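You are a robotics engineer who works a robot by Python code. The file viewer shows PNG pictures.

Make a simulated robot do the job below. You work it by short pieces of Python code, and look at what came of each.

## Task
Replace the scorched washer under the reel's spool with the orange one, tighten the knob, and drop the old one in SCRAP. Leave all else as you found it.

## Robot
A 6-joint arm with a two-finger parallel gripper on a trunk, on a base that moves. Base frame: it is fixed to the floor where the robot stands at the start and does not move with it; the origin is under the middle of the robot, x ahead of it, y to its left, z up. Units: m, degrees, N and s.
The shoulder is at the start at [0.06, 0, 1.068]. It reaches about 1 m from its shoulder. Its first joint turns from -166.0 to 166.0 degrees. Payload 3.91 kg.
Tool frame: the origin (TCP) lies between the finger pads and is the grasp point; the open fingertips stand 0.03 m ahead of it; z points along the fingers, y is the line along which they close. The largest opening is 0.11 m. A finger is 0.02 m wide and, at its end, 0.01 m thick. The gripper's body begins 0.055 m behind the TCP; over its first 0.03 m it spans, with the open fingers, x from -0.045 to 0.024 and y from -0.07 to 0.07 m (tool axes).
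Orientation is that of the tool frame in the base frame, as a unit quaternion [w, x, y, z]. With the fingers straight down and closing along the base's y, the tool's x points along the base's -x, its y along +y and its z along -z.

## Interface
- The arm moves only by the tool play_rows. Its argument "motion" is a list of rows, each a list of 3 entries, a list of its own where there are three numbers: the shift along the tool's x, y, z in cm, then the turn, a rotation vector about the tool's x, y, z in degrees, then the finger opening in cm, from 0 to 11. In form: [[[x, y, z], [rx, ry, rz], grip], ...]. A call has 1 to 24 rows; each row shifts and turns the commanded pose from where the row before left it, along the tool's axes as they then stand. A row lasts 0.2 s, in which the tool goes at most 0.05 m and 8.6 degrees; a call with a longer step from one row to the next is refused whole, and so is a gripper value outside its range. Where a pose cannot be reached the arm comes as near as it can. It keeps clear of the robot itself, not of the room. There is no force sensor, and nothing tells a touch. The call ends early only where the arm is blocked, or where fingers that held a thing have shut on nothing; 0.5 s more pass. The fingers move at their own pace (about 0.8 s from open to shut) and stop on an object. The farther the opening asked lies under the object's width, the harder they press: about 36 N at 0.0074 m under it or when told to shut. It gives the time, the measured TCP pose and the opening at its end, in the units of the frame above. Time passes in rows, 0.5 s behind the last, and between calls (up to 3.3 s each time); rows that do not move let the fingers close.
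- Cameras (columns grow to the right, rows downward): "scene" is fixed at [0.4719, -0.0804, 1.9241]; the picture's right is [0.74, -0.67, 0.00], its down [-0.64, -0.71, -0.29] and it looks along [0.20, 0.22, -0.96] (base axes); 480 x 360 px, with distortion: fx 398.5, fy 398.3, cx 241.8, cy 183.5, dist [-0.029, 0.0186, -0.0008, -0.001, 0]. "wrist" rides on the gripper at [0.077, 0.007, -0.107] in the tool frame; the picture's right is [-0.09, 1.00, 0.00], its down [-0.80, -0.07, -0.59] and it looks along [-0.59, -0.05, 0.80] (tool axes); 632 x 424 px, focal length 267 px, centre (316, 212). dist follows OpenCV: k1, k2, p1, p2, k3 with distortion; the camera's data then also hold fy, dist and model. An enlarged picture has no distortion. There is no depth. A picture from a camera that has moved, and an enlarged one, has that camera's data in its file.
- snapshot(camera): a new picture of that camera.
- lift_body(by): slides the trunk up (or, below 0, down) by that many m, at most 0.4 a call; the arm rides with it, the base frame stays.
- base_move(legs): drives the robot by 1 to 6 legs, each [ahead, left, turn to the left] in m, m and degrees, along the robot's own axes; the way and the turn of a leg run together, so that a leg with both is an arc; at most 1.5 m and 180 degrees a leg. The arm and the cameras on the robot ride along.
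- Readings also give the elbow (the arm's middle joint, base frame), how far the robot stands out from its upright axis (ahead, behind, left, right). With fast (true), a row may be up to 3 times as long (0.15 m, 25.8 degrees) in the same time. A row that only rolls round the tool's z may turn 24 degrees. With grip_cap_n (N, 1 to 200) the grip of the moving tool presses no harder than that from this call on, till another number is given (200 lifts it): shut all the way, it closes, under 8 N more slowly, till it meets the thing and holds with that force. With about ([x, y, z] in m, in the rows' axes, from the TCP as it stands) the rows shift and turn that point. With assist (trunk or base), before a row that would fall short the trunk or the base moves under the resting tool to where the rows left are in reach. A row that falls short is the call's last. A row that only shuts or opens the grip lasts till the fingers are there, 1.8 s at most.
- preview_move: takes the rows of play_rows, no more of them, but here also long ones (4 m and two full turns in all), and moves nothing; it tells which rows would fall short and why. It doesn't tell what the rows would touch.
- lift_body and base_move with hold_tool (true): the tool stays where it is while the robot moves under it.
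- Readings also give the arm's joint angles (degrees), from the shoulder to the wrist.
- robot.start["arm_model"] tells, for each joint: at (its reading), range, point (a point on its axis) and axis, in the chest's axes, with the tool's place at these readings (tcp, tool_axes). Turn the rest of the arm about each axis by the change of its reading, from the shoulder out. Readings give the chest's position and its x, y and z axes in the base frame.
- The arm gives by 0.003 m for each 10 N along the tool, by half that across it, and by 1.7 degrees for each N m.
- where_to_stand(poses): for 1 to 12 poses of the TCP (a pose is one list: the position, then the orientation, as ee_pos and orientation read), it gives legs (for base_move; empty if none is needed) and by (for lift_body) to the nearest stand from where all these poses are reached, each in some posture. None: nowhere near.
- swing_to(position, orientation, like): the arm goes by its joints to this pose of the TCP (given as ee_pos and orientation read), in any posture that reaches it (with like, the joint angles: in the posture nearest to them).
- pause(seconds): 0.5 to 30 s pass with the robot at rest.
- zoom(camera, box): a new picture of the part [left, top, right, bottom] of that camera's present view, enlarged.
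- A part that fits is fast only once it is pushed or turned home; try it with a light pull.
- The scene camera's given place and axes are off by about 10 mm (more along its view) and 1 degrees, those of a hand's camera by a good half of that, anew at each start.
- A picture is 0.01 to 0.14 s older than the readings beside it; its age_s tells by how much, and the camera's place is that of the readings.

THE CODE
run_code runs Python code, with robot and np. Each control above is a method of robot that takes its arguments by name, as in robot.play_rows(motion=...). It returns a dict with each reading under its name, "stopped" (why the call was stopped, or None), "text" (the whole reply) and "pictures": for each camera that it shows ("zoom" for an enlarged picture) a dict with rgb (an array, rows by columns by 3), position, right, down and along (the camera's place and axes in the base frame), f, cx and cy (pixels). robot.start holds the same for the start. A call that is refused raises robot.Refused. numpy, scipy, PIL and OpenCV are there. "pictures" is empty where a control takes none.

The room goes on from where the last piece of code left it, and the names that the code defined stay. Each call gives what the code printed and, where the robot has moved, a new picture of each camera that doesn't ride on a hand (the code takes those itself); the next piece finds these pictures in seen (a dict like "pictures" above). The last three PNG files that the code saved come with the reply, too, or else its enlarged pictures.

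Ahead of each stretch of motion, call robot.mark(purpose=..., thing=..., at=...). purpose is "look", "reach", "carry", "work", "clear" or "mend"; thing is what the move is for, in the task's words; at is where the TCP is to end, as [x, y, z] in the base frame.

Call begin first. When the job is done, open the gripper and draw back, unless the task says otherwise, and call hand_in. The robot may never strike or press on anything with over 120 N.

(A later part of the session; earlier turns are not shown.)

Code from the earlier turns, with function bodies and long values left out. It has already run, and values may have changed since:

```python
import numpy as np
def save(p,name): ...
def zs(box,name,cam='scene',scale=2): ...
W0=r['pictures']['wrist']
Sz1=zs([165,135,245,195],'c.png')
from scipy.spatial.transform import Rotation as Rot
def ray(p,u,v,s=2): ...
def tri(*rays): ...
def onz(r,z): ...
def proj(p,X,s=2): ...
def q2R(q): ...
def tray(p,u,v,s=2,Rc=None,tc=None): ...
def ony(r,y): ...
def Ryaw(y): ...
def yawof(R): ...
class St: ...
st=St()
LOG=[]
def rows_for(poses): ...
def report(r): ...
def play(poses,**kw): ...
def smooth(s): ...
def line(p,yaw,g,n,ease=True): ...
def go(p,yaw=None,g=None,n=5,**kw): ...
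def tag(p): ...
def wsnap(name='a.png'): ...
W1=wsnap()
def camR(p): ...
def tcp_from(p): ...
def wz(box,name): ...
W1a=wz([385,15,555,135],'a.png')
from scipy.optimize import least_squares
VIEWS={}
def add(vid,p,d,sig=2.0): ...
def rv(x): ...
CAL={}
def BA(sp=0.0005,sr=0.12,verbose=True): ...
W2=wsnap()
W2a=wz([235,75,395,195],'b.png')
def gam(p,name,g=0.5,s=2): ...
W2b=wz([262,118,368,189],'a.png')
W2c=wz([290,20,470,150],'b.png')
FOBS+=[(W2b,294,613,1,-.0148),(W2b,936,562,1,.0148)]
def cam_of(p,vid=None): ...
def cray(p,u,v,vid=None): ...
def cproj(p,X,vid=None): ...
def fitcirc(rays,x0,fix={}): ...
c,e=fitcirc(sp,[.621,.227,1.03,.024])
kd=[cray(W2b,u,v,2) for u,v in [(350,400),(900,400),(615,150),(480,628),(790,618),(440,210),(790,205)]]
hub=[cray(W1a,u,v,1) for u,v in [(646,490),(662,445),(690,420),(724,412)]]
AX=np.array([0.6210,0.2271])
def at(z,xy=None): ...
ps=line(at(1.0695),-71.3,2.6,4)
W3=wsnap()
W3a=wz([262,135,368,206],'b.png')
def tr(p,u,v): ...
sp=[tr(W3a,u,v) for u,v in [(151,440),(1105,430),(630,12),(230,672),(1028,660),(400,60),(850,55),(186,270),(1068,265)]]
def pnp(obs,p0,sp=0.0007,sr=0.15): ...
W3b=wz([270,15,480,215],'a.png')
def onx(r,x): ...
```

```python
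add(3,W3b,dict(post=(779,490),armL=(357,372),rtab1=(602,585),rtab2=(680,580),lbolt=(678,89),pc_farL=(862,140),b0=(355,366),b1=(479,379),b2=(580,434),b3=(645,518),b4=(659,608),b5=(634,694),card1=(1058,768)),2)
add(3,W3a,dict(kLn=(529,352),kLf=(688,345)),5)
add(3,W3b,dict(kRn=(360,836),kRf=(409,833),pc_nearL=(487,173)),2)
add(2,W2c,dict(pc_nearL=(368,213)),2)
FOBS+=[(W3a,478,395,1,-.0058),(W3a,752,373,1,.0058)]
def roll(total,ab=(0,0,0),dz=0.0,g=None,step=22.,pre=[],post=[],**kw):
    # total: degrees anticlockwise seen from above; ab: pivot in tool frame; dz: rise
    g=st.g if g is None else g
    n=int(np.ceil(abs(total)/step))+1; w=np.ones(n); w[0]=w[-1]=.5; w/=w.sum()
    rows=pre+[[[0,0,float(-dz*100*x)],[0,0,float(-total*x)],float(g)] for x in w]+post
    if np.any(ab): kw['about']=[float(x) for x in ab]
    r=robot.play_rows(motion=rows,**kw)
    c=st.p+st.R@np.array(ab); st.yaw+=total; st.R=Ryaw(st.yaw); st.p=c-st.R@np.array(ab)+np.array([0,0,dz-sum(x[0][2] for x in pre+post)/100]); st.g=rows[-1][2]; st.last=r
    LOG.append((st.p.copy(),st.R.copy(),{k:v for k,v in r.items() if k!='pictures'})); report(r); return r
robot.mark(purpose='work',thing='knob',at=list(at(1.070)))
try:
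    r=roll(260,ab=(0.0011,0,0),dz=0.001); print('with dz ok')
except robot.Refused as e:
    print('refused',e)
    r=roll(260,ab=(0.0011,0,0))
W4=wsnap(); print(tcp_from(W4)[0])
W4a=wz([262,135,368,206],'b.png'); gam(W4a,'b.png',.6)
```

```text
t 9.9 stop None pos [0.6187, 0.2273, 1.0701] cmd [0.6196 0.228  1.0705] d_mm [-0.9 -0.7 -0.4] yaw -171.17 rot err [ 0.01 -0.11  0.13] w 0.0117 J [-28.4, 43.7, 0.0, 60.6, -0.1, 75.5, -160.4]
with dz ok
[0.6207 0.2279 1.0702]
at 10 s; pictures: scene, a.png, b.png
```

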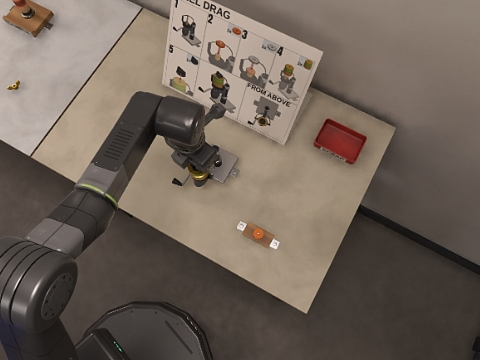

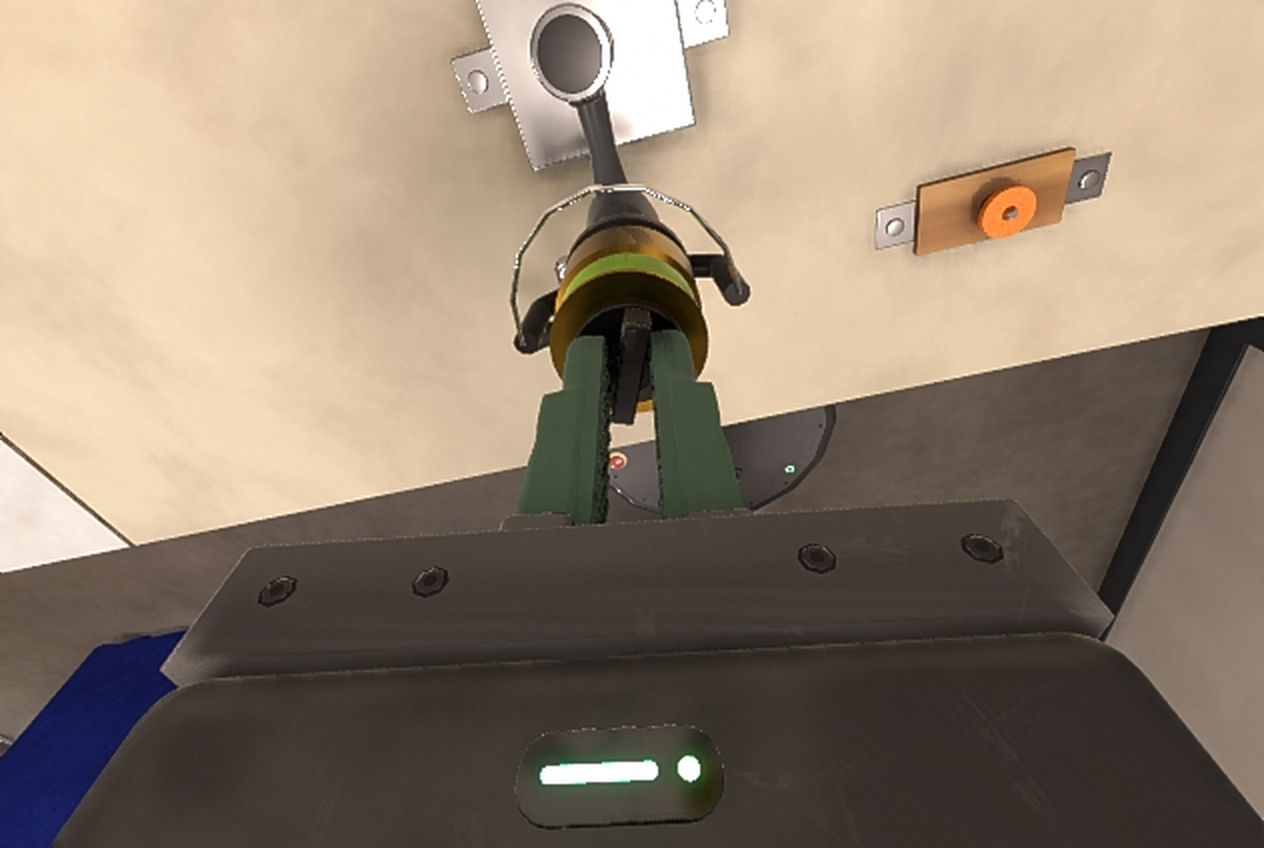

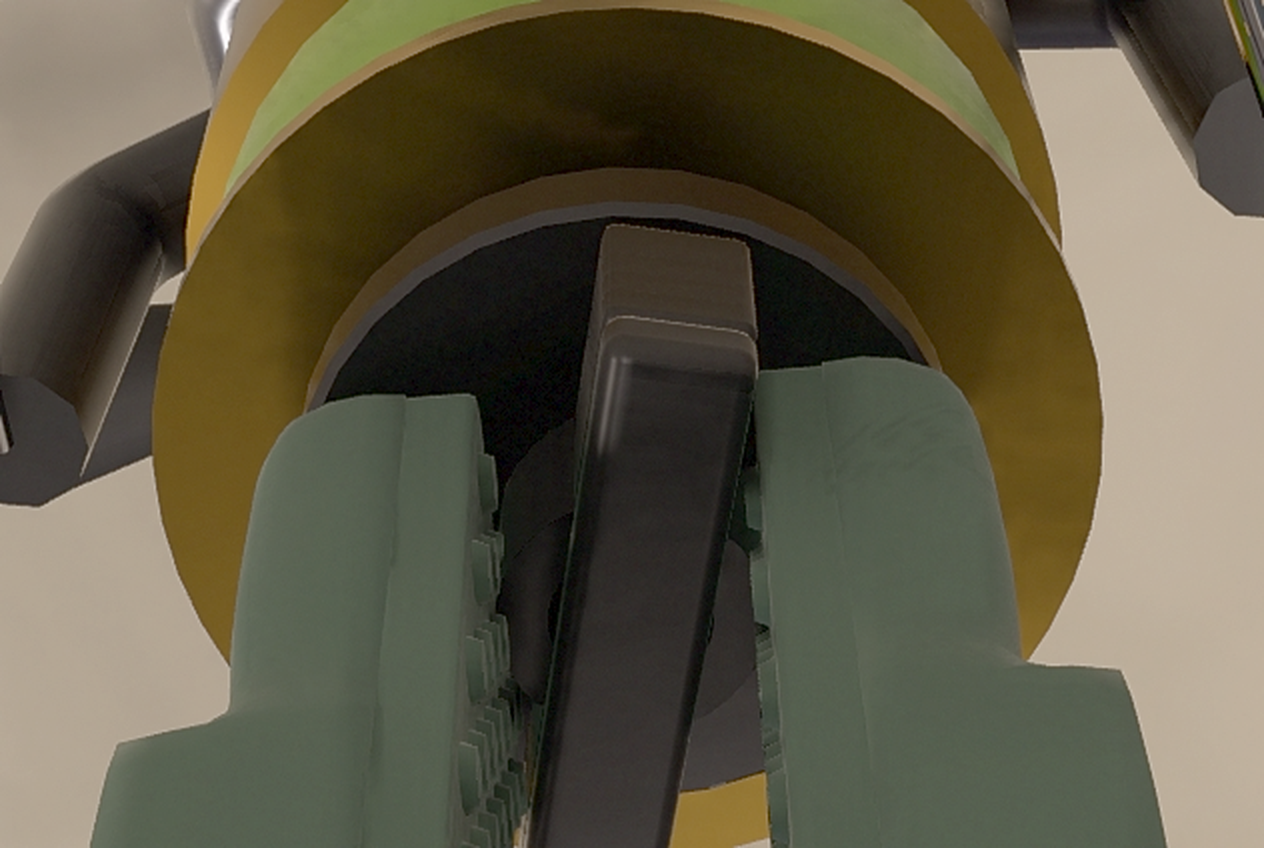

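```python
sp=[tr(W4a,u,v) for u,v in [(153,430),(1103,430),(630,9),(229,664),(1026,658),(187,270),(1062,250)]]
print(fitcirc(sp,[0,0,.037,.0243],{3:.0243}))
W4b=wz([200,0,400,185],'a.png')
W4c=wz([430,60,565,140],'b.png')
```

```text
(array([0.0011, 0.0001, 0.0374, 0.0243]), 0.081)
at 10 s; pictures: a.png, b.png
```

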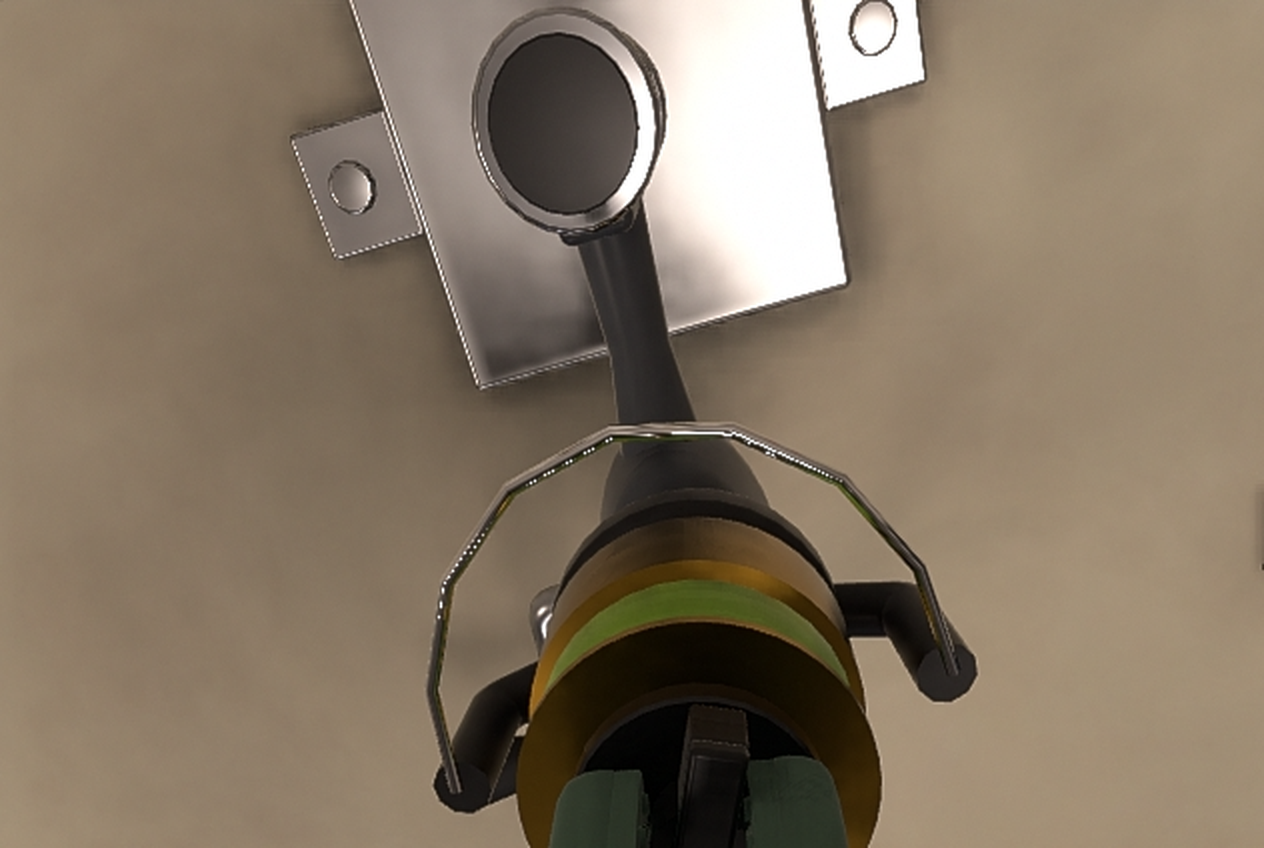

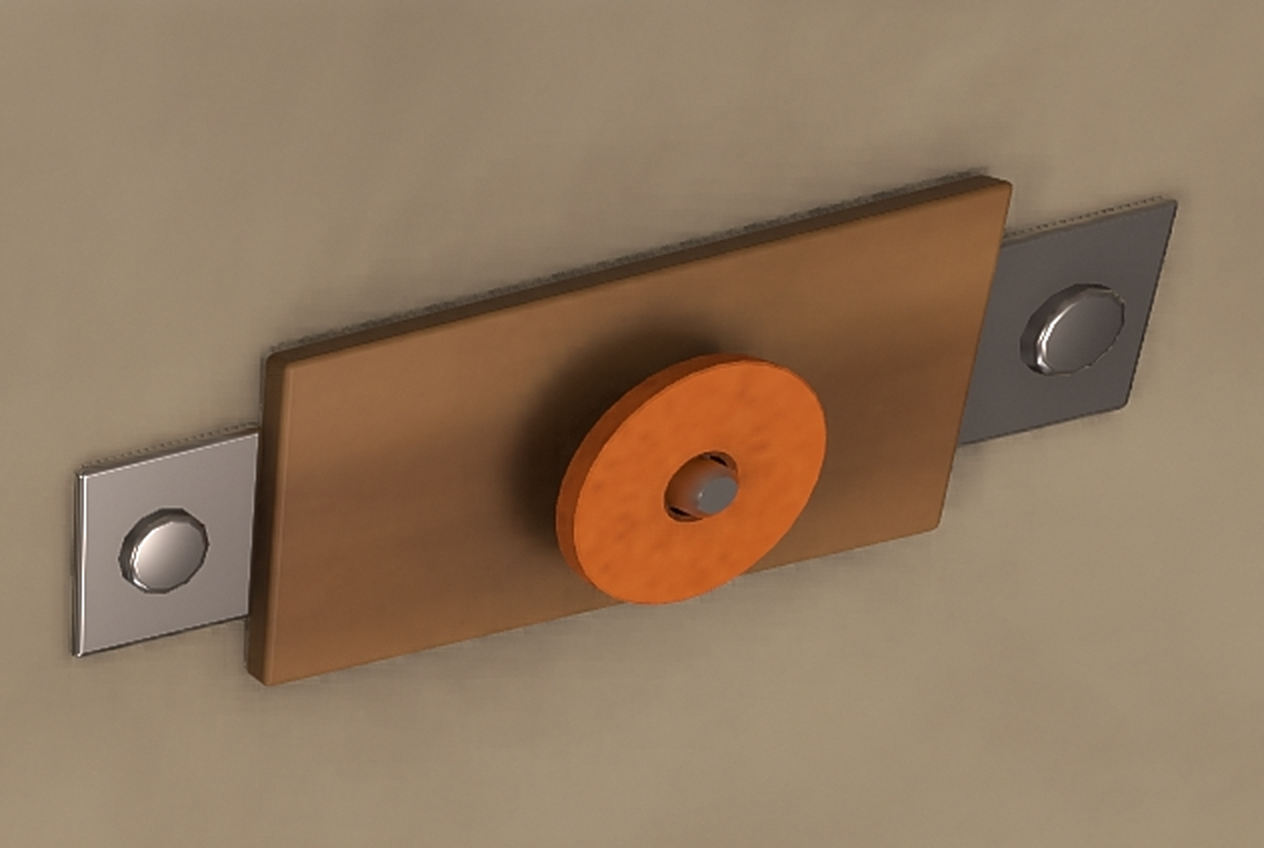

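```python
add(4,W4b,dict(post=(563,125),lbolt=(350,187),rbolt=(873,27),rtab1=(926,79),pc_near=(847,285),pc_nearL=(481,388),armL=(461,787),armR=(947,674),b0=(455,793),b1=(433,692),b2=(446,588),b3=(507,490),b4=(611,432),b5=(731,429),b6=(842,481),b7=(920,567),b8=(952,674)),2)
add(4,W4c,dict(sbolt1=(170,552),sbolt2=(1080,331),stab1=(80,656),stab2=(81,474),sb1=(267,686),sb2=(286,363),sb3=(938,528),sb4=(1012,184),peg=(716,493),orange=(702,486)),3)
VP={0:W0,1:W1,2:W2,3:W3,4:W4}
def avgpose(p):
    t,R=tcp_from(p); return (t+p['ee'])/2,Rot.from_matrix([R,p['R']]).mean().as_matrix()
for k,p in VP.items(): VIEWS[k]=avgpose(p)
BA(sp=0.0006,sr=0.12)
for k,p in VP.items():
    t,R=CAL['T'][k]; print(k,t,((t-p['cp'])*1000).round(2),Rot.from_matrix(R@p['cR'].T).as_rotvec(degrees=True).round(2))
SP={2:(W2a,[(391,510),(864,510),(620,294),(480,680),(560,727),(760,699)]),1:(W1a,[(720,209),(866,350),(585,663),(433,510)]),3:(W3a,[(151,440),(1105,430),(630,12),(230,672),(1028,660),(186,270),(1068,265)]),4:(W4a,[(153,430),(1103,430),(630,9),(229,664),(1026,658),(187,270),(1062,250)])}
c,e=fitcirc([cray(p,u,v,k) for k,(p,l) in SP.items() for u,v in l],[.621,.227,1.03,.024]);print(c,e)
for k in (3,4): print(fitcirc([tr(SP[k][0],u,v) for u,v in SP[k][1]],[0,0,.037,.0243],{3:c[3]}))
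```

```text
cost 43.410298378912074 n 365 tc [ 0.0793  0.0052 -0.1083] sd [0.0003 0.0002 0.0006] rot [-0.7623 -0.0096 -0.406 ] sd [0.0745 0.1005 0.0957] fing [-0.3608  0.7087  0.0455] scene [ 0.0084 -0.0027  0.0112] [-0.0055  0.1365 -0.4733]
view 0 [-0.18  0.06  0.09] [ 0.06 -0.01  0.07]
view 1 [ 0.39 -0.01  0.14] [ 0.02  0.01 -0.04]
view 2 [-0.64  0.98 -0.41] [-0.03  0.03  0.01]
view 3 [ 0.5  -1.13  0.34] [ 0.   -0.04  0.06]
view 4 [-0.11  0.11 -0.21] [ 0.03 -0.02 -0.07]
armL [0.6088 0.2629 1.0114] [0.4 0.4 0.9]
armR [0.632  0.1929 1.0117] [0.4 0.4 0.9]
b0 [0.6084 0.2638 1.0121] [0.4 0.4 0.9]
b1 [0.6253 0.2663 1.0135] [0.4 0.4 0.9]
b2 [0.6413 0.263  1.0153] [0.4 0.4 0.9]
b3 [0.6545 0.2544 1.0164] [0.4 0.4 0.9]
b4 [0.6621 0.2417 1.0166] [0.4 0.4 0.9]
b5 [0.6637 0.2267 1.0165] [0.4 0.4 0.9]
b6 [0.6583 0.212  1.0154] [0.4 0.4 1. ]
b7 [0.6475 0.1998 1.0137] [0.4 0.4 0.9]
b8 [0.6322 0.1919 1.0119] [0.4 0.4 0.9]
card1 [0.87  0.161 0.866] [2.7 1.4 3.3]
kLf [0.6186 0.2436 1.0492] [0.4 0.4 0.8]
kLn [0.6122 0.2414 1.049 ] [0.4 0.4 0.8]
kRf [0.6284 0.2139 1.0492] [0.4 0.4 0.8]
kRn [0.622  0.2116 1.0491] [0.4 0.4 0.8]
lbolt [0.674  0.3052 0.8652] [0.6 0.6 1.8]
orange [0.6355 0.0224 0.8823] [0.5 0.7 1.2]
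pc_far [0.7466 0.2232 0.8678] [0.7 0.7 1.5]
pc_farL [0.7195 0.3064 0.8671] [0.8 0.6 2.2]
pc_near [0.6635 0.1961 0.8674] [0.5 0.5 1.2]
pc_nearL [0.6361 0.2788 0.8654] [0.5 0.5 2. ]
peg [0.6355 0.0226 0.8855] [0.5 0.6 1.2]
post [0.6917 0.2514 0.9718] [0.4 0.4 1. ]
rbolt [0.7091 0.1972 0.8655] [0.5 0.5 1.2]
rtab1 [0.7015 0.1844 0.862 ] [0.5 0.5 1.2]
rtab2 [0.7233 0.1917 0.8628] [0.6 0.5 1.3]
sb1 [0.6044 0.0537 0.8655] [0.5 0.6 1. ]
sb2 [0.6419 0.0663 0.8653] [0.5 0.6 1. ]
sb3 [ 0.6291 -0.0213  0.8654] [0.6 0.7 1.2]
sb4 [ 0.6665 -0.009   0.8654] [0.6 0.7 1.2]
sbolt1 [0.6194 0.0717 0.8642] [0.5 0.6 1. ]
sbolt2 [ 0.6518 -0.0267  0.8643] [0.6 0.7 1.2]
stab1 [0.6054 0.0772 0.8617] [0.5 0.6 1. ]
stab2 [0.6272 0.0844 0.8617] [0.5 0.5 1.1]
tcorner [ 0.5861 -0.2103  0.8574] [1.4 1.5 2.6]
0 [ 0.4486 -0.2252  1.193 ] [ 1.01  0.73 -0.01] [ 0.06 -0.01  0.07]
1 [0.5649 0.1016 1.1698] [-0.14  1.61 -0.22] [-0.01  0.27  0.12]
2 [0.6204 0.2279 1.1077] [-0.65  2.44 -0.27] [-0.26  0.05  0.15]
3 [0.6205 0.227  1.0695] [-0.47 -0.07 -0.03] [-0.15  0.09 -0.11]
4 [0.6196 0.2277 1.07  ] [ 0.01 -0.27 -0.55] [-0.02 -0.11 -0.01]
[0.6203 0.2278 1.0318 0.0244] 0.219
(array([0.001 , 0.    , 0.0371, 0.0244]), 0.094)
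(array([0.0009, 0.    , 0.0377, 0.0244]), 0.089)
at 10 s; pictures: none, as the robot has not moved
```

```python
AX=np.array([0.6203,0.2278]); RSP=0.0244
robot.mark(purpose='work',thing='knob',at=list(st.p+[0,0,.0025]))
r=go(st.p+[0,0,.0025],n=1)
W5a=wz([262,135,368,206],'b.png'); gam(W5a,'b.png',.6)
```

```text
t 10.2 stop None pos [0.6187, 0.2273, 1.0701] cmd [0.6196 0.228  1.073 ] d_mm [-0.9 -0.7 -2.9] yaw -171.17 rot err [ 0.01 -0.11  0.13] w 0.0117 J [-28.4, 43.7, 0.0, 60.7, -0.1, 75.5, -160.5]
at 10 s; pictures: scene, b.png
```

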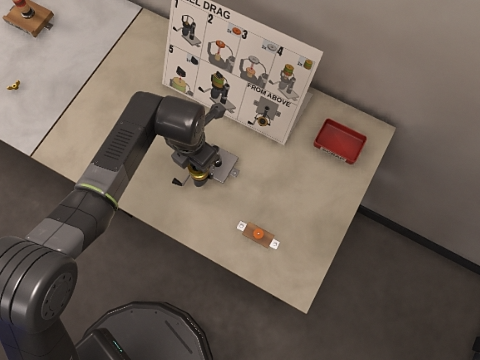

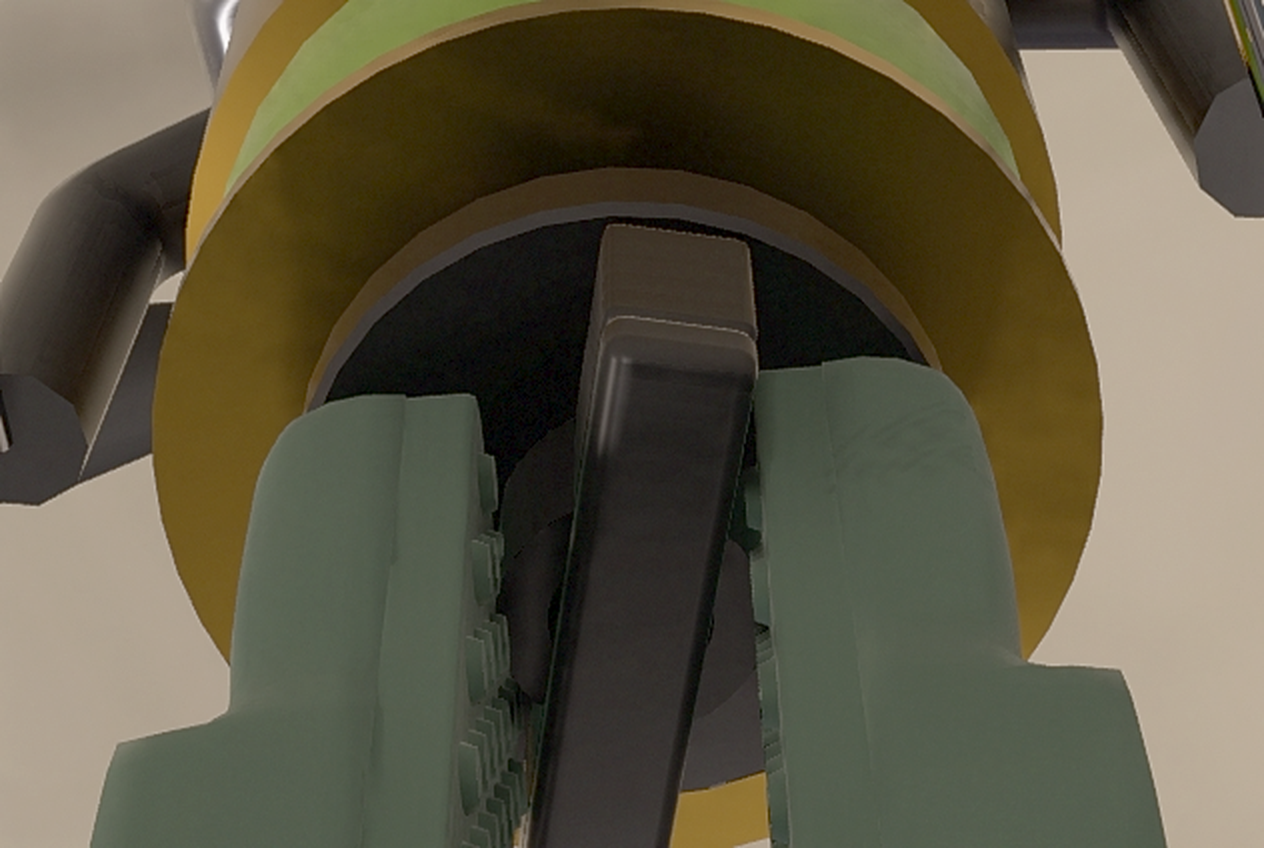

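```python
W5b=wz([262,135,368,206],'b.png'); print('diff',np.abs(W5b['rgb'].astype(float)-W5a['rgb']).mean(), W5b['position'],W4a['position'])
a=(onz(tr(W4a,604,352),.0203)+onz(tr(W4a,757,368),.0203))/2; b=(onz(tr(W4,613,422),.0203)+onz(tr(W4,634,425),.0203))/2
lag=np.degrees(np.arctan2((a-b)[1],(a-b)[0])); print(a,b,lag)
def rollposes(p0,y0,p1,y1,g0,g1=None,step=22.):
    g1=g0 if g1 is None else g1
    n=int(np.ceil(abs(y1-y0)/step))+1; w=np.ones(n); w[0]=w[-1]=.5; s=np.cumsum(w)/w.sum()
    return [(np.array(p0)+(np.array(p1)-p0)*x,Ryaw(y0+(y1-y0)*x),g0+(g1-g0)*x) for x in s]
if abs(W5b['position'][2]-W4a['position'][2])<0.001:
    y1=st.yaw-lag-270
    robot.mark(purpose='reach',thing='knob',at=list(at(1.0700)))
    pa=np.array([st.p[0],st.p[1],1.0703])
    ps=[(pa,st.R,0.0),(pa,st.R,4.2)]+rollposes(pa,st.yaw,at(1.0700),y1,4.2)
    try:
        r=play(ps); st.yaw=y1
        W6a=wz([252,128,378,213],'b.png'); gam(W6a,'b.png',.6)
    except robot.Refused as e: print(e)
```

```text
diff 2.1439176817132393 [0.6977 0.2328 1.1773] [0.6977 0.2328 1.1773]
[0.0155 0.0034 0.0203] [-0.0147 -0.0031  0.0203] 12.256085637826507
t 14.2 stop None pos [0.6191, 0.2287, 1.0709] cmd [0.6203 0.2278 1.07  ] d_mm [-1.2  0.9  0.9] yaw -93.65 rot err [ 0.01  0.16 -0.09] w 0.0418 J [-28.4, 43.9, 0.0, 60.1, 0.2, 76.0, 122.0]
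at 14 s; pictures: scene, b.png
```

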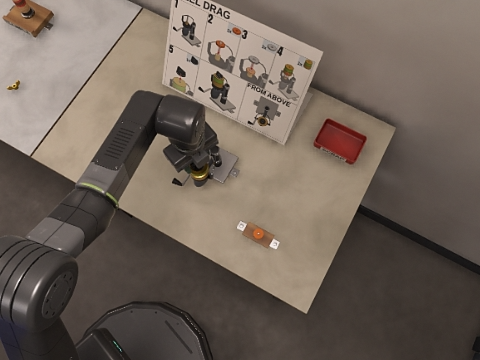

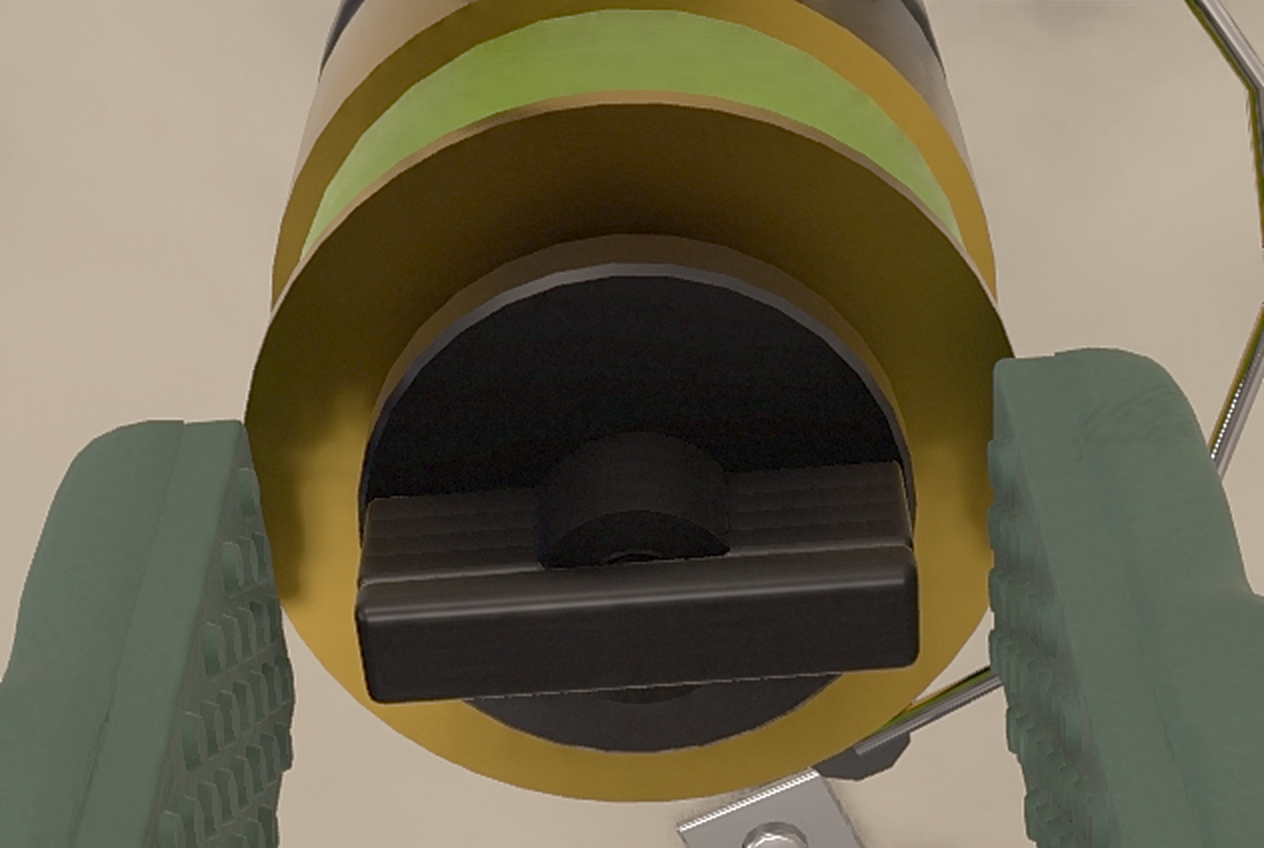

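```python
c,e=fitcirc([tr(W6a,u,v) for u,v in [(620,104),(640,802),(272,312),(1000,312),(320,660),(980,622)]],[0,0,.037,.0243],{3:RSP});print(c,e)
robot.mark(purpose='work',thing='knob',at=list(at(1.073)))
r=roll(288,ab=(round(c[0],4),round(c[1],4),0),dz=0.003,g=0.0,pre=[[[0,0,0],[0,0,0],0.0]])
W7a=wz([252,128,378,213],'b.png'); gam(W7a,'b.png',.6); print(tcp_from(W7a)[0])
```

```text
[-0.0008  0.0004  0.0381  0.0244] 0.105
t 18.3 stop None pos [0.619, 0.2278, 1.0723] cmd [0.6213 0.2276 1.073 ] d_mm [-2.3  0.2 -0.7] yaw -165.18 rot err [0.34 0.04 0.37] w 0.0312 J [-28.2, 43.8, 0.0, 60.1, 0.2, 75.9, -166.6]
[0.6221 0.2287 1.0716]
at 18 s; pictures: scene, b.png
```

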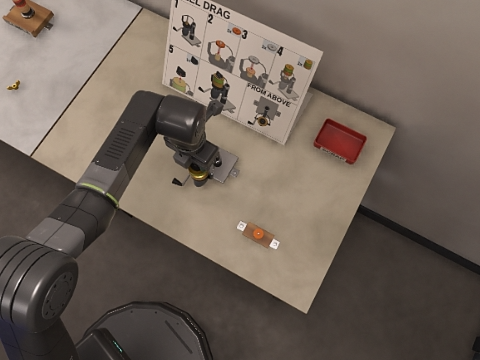

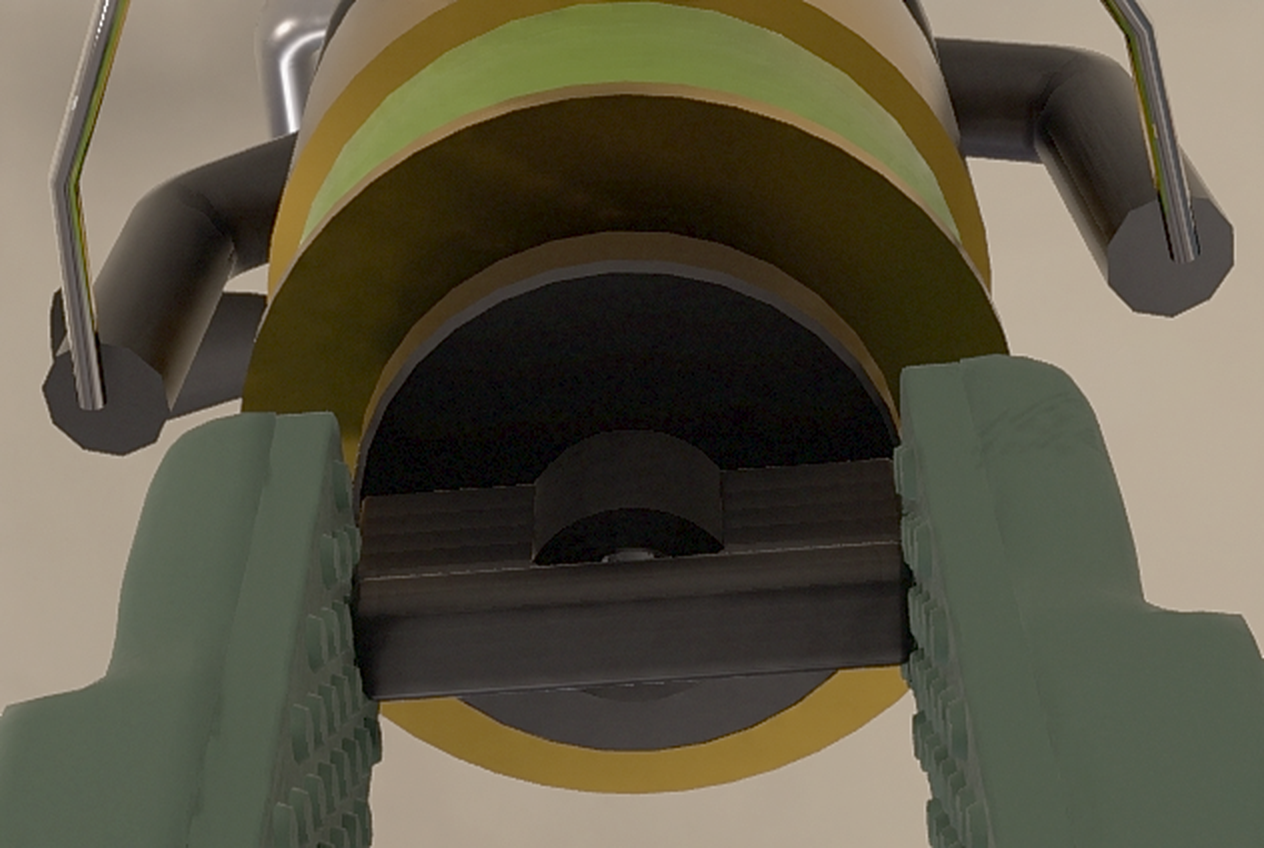

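```python
c,e=fitcirc([tr(W7a,u,v) for u,v in [(620,96),(640,794),(268,308),(993,300),(382,716),(908,694)]],[0,0,.037,.0243],{3:RSP});print(c,e)
def regrip(z,dyaw,zrel=None):
    y1=st.yaw+dyaw
    robot.mark(purpose='reach',thing='knob',at=list(at(z)))
    pa=np.array([st.p[0],st.p[1],z if zrel is None else zrel])
    ps=[(pa,st.R,0.0),(pa,st.R,4.2)]+rollposes(pa,st.yaw,at(z),y1,4.2)
    r=play(ps); st.yaw=y1
regrip(1.0705,-270,1.071)
W8a=wz([252,128,378,213],'a.png'); gam(W8a,'a.png',.6)
robot.mark(purpose='work',thing='knob',at=list(at(1.0735)))
r=roll(270,dz=0.003,g=0.0,pre=[[[0,0,0],[0,0,0],0.0]])
W9a=wz([252,128,378,213],'b.png'); gam(W9a,'b.png',.6); print(tcp_from(W9a)[0])
```

```text
[-0.0005  0.0002  0.0385  0.0244] 0.072
t 22.2 stop None pos [0.6184, 0.2287, 1.0715] cmd [0.6203 0.2278 1.0705] d_mm [-1.9  0.9  1. ] yaw -75.46 rot err [ 0.09 -0.07  0.1 ] w 0.0421 J [-28.4, 43.7, 0.0, 60.5, 0.1, 75.6, 103.9]
t 26.1 stop None pos [0.6201, 0.2273, 1.0714] cmd [0.6203 0.2278 1.0735] d_mm [-0.2 -0.5 -2.1] yaw -165.30 rot err [ 0.01 -0.11  0.26] w 0.0118 J [-28.4, 43.6, 0.0, 60.4, -0.1, 75.7, -166.3]
[0.6213 0.2282 1.0711]
at 26 s; pictures: scene, a.png, b.png
```

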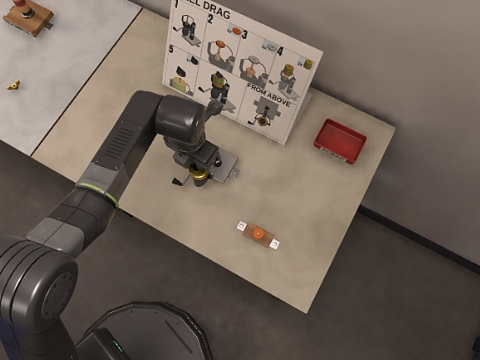

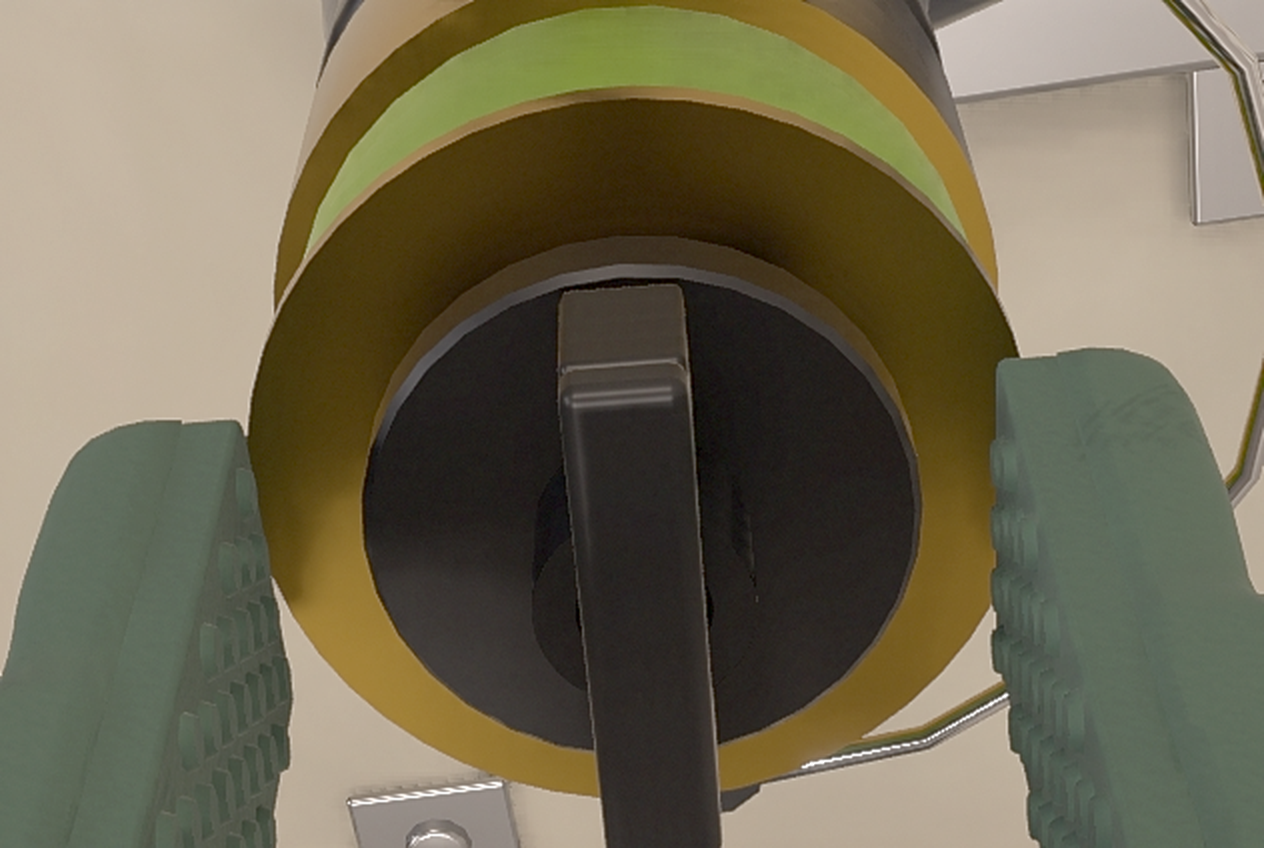

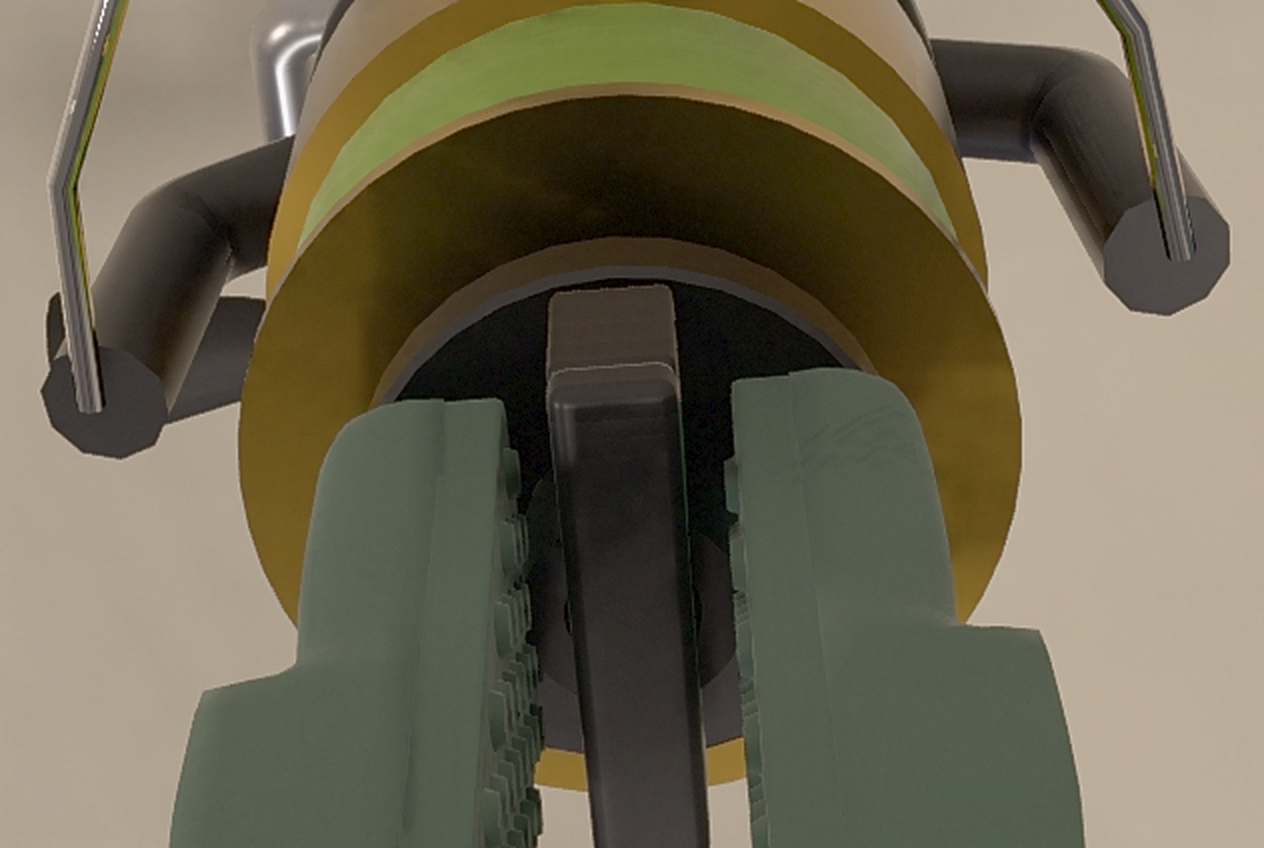

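```python
print(fitcirc([tr(W8a,u,v) for u,v in [(630,100),(590,796),(275,315),(998,298),(310,642),(980,622),(780,778)]],[0,0,.037,.0243],{3:RSP}))
print(fitcirc([tr(W9a,u,v) for u,v in [(620,96),(580,789),(239,450),(1023,440),(298,622),(960,620),(740,779)]],[0,0,.037,.0243],{3:RSP}))
regrip(1.0708,-270,1.0712)
W10a=wz([252,128,378,213],'a.png'); gam(W10a,'a.png',.6)
robot.mark(purpose='work',thing='knob',at=list(at(1.074)))
r=roll(270,dz=0.0032,g=0.0,pre=[[[0,0,0],[0,0,0],0.0]])
W11a=wz([252,128,378,213],'b.png'); gam(W11a,'b.png',.6); print(tcp_from(W11a)[0])
```

```text
(array([-0.0007,  0.0006,  0.0382,  0.0244]), 0.092)
(array([-0.0012,  0.    ,  0.04  ,  0.0244]), 0.177)
t 30.1 stop None pos [0.6183, 0.229, 1.0709] cmd [0.6203 0.2278 1.0708] d_mm [-2.   1.2  0.1] yaw -75.71 rot err [-0.25  0.05 -0.15] w 0.0415 J [-28.5, 43.8, 0.0, 60.2, -0.1, 76.0, 104.1]
t 34.0 stop None pos [0.6198, 0.228, 1.0727] cmd [0.6203 0.2278 1.074 ] d_mm [-0.5  0.2 -1.3] yaw -165.41 rot err [-0.01  0.11  0.15] w 0.0312 J [-28.3, 43.7, 0.0, 60.1, 0.0, 76.1, -166.4]
[0.6221 0.2289 1.0723]
at 34 s; pictures: scene, a.png, b.png
```

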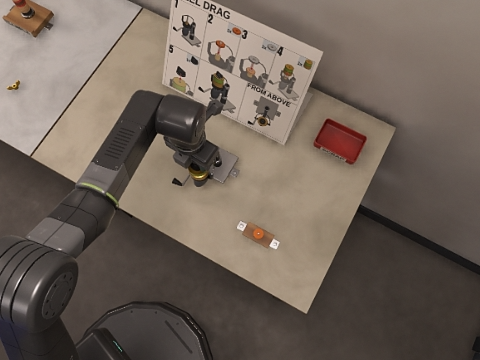

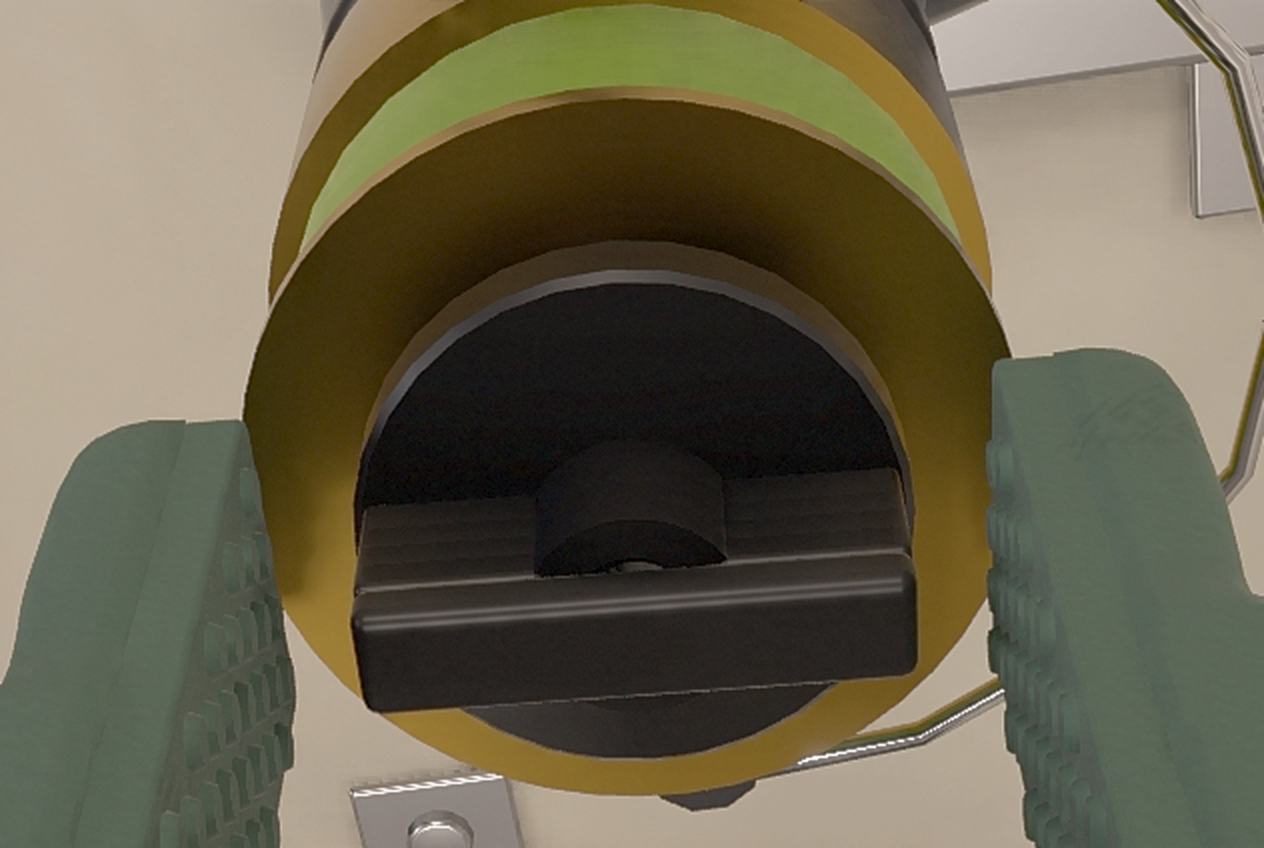

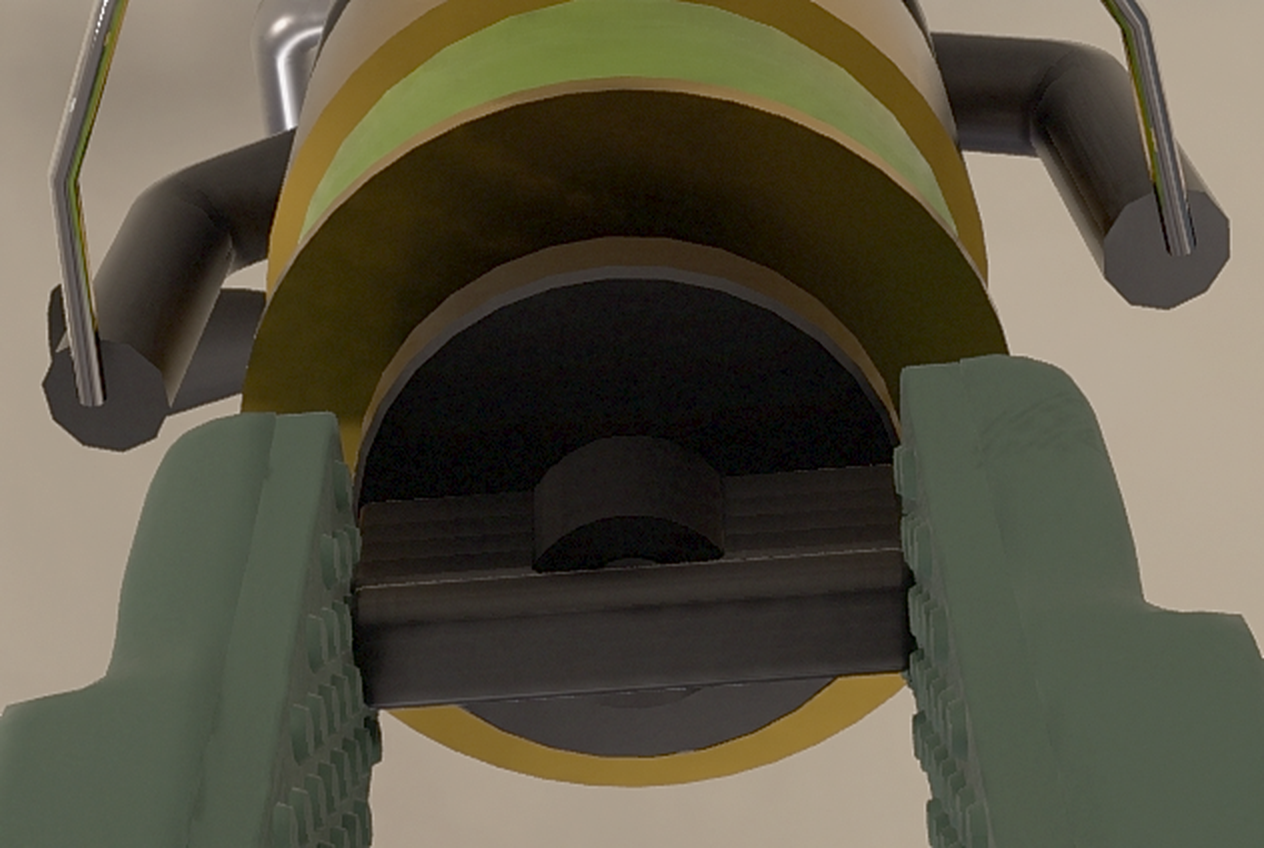

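```python
def gap(p):
    a=p['rgb'][:,305:325].astype(float).mean(1)
    gr=(a[:,1]-a[:,0])/(a.sum(1)+1)
    i=np.argmin(np.diff(gr[5:90]))+5
    br=a[:,2]/(a[:,0]+1)
    j=np.argmax(np.convolve(np.diff(br),[1,1,1],'same')[100:128])+100
    return 2*i,2*j,2*(j-i)
print([gap(p) for p in (W6a,W7a,W8a,W9a,W10a,W11a)])
regrip(1.0715,-270,1.072)
W12a=wz([252,128,378,213],'d.png')
robot.mark(purpose='work',thing='knob',at=list(at(1.0755)))
r=roll(270,dz=0.004,g=0.0,pre=[[[0,0,0],[0,0,0],0.0]])
W13a=wz([252,128,378,213],'d.png'); gam(W13a,'d.png',.6); print(tcp_from(W13a)[0],gap(W12a),gap(W13a))
```

```text
[(np.int64(102), np.int64(232), np.int64(130)), (np.int64(94), np.int64(228), np.int64(134)), (np.int64(98), np.int64(232), np.int64(134)), (np.int64(94), np.int64(234), np.int64(140)), (np.int64(98), np.int64(238), np.int64(140)), (np.int64(88), np.int64(234), np.int64(146))]
t 38.0 stop None pos [0.6176, 0.2269, 1.0711] cmd [0.6203 0.2278 1.0715] d_mm [-2.7 -0.9 -0.4] yaw -75.62 rot err [ 0.    0.   -0.06] w 0.042 J [-28.4, 43.6, 0.0, 60.4, 0.1, 75.8, 103.9]
t 41.8 stop None pos [0.6208, 0.2289, 1.0723] cmd [0.6203 0.2278 1.0755] d_mm [ 0.5  1.1 -3.2] yaw -165.52 rot err [-0.11 -0.01  0.03] w 0.0118 J [-28.4, 43.6, 0.0, 60.2, -0.2, 76.0, -166.1]
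[0.6217 0.2297 1.0732] (np.int64(90), np.int64(240), np.int64(150)) (np.int64(84), np.int64(234), np.int64(150))
at 42 s; pictures: scene, d.png
```

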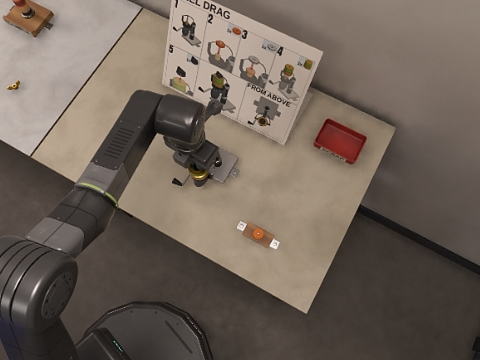

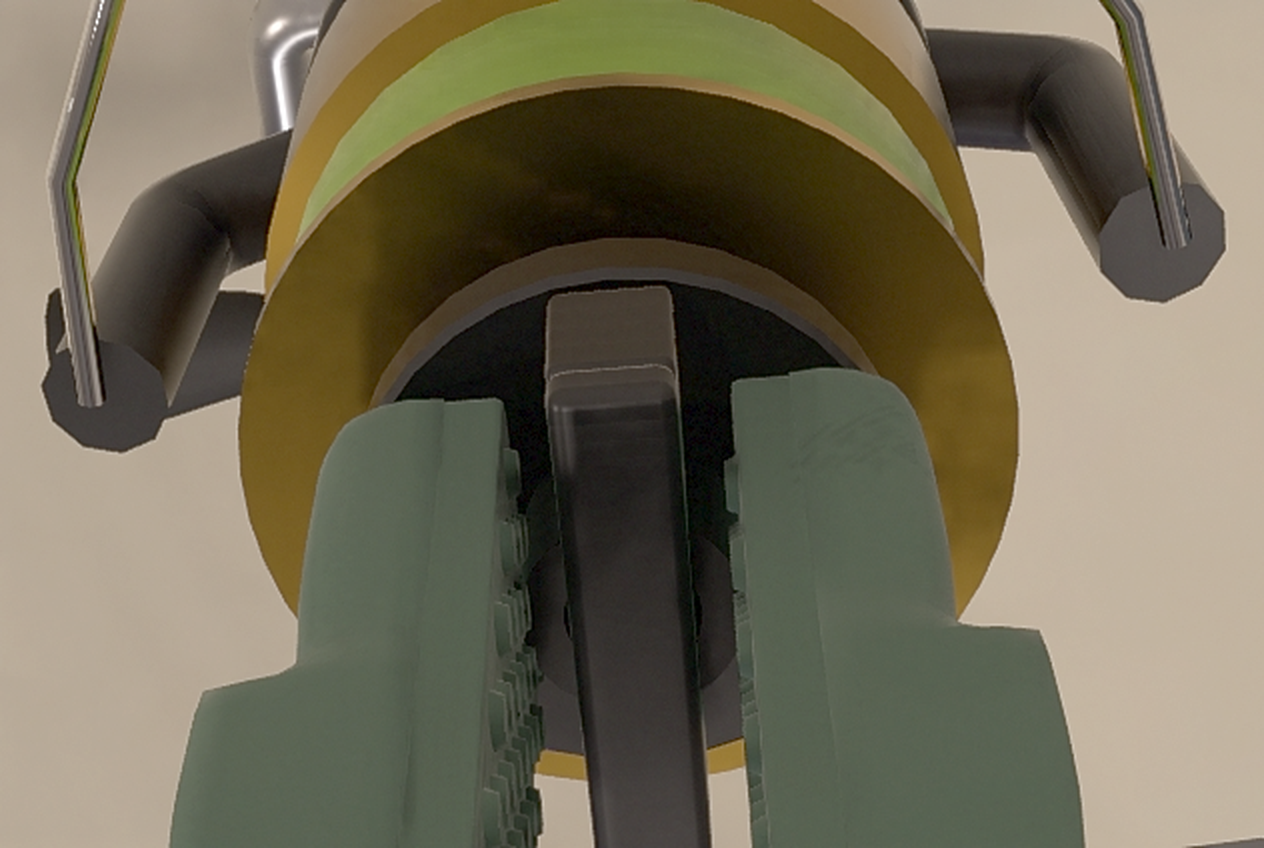

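```python
regrip(1.0722,-270,1.0728)
W14a=wz([252,128,378,213],'a.png'); gam(W14a,'a.png',.6)
robot.mark(purpose='work',thing='knob',at=list(at(1.0762)))
r=roll(270,dz=0.004,g=0.0,pre=[[[0,0,0],[0,0,0],0.0]])
W15a=wz([252,128,378,213],'d.png'); gam(W15a,'d.png',.6); print(tcp_from(W15a)[0],gap(W14a),gap(W15a))
```

```text
t 45.7 stop None pos [0.619, 0.228, 1.0733] cmd [0.6203 0.2278 1.0722] d_mm [-1.3  0.2  1.1] yaw -75.46 rot err [-0.11  0.23  0.1 ] w 0.0418 J [-28.4, 43.7, 0.0, 60.0, 0.1, 76.5, 103.9]
t 49.7 stop None pos [0.62, 0.2283, 1.0771] cmd [0.6203 0.2278 1.0762] d_mm [-0.3  0.5  0.9] yaw -165.18 rot err [-0.13  0.1   0.37] w 0.0314 J [-28.4, 43.5, 0.0, 59.8, -0.2, 76.6, -166.3]
[0.6206 0.2282 1.0788] (np.int64(82), np.int64(234), np.int64(152)) (np.int64(52), np.int64(234), np.int64(182))
at 50 s; pictures: scene, a.png, d.png
```

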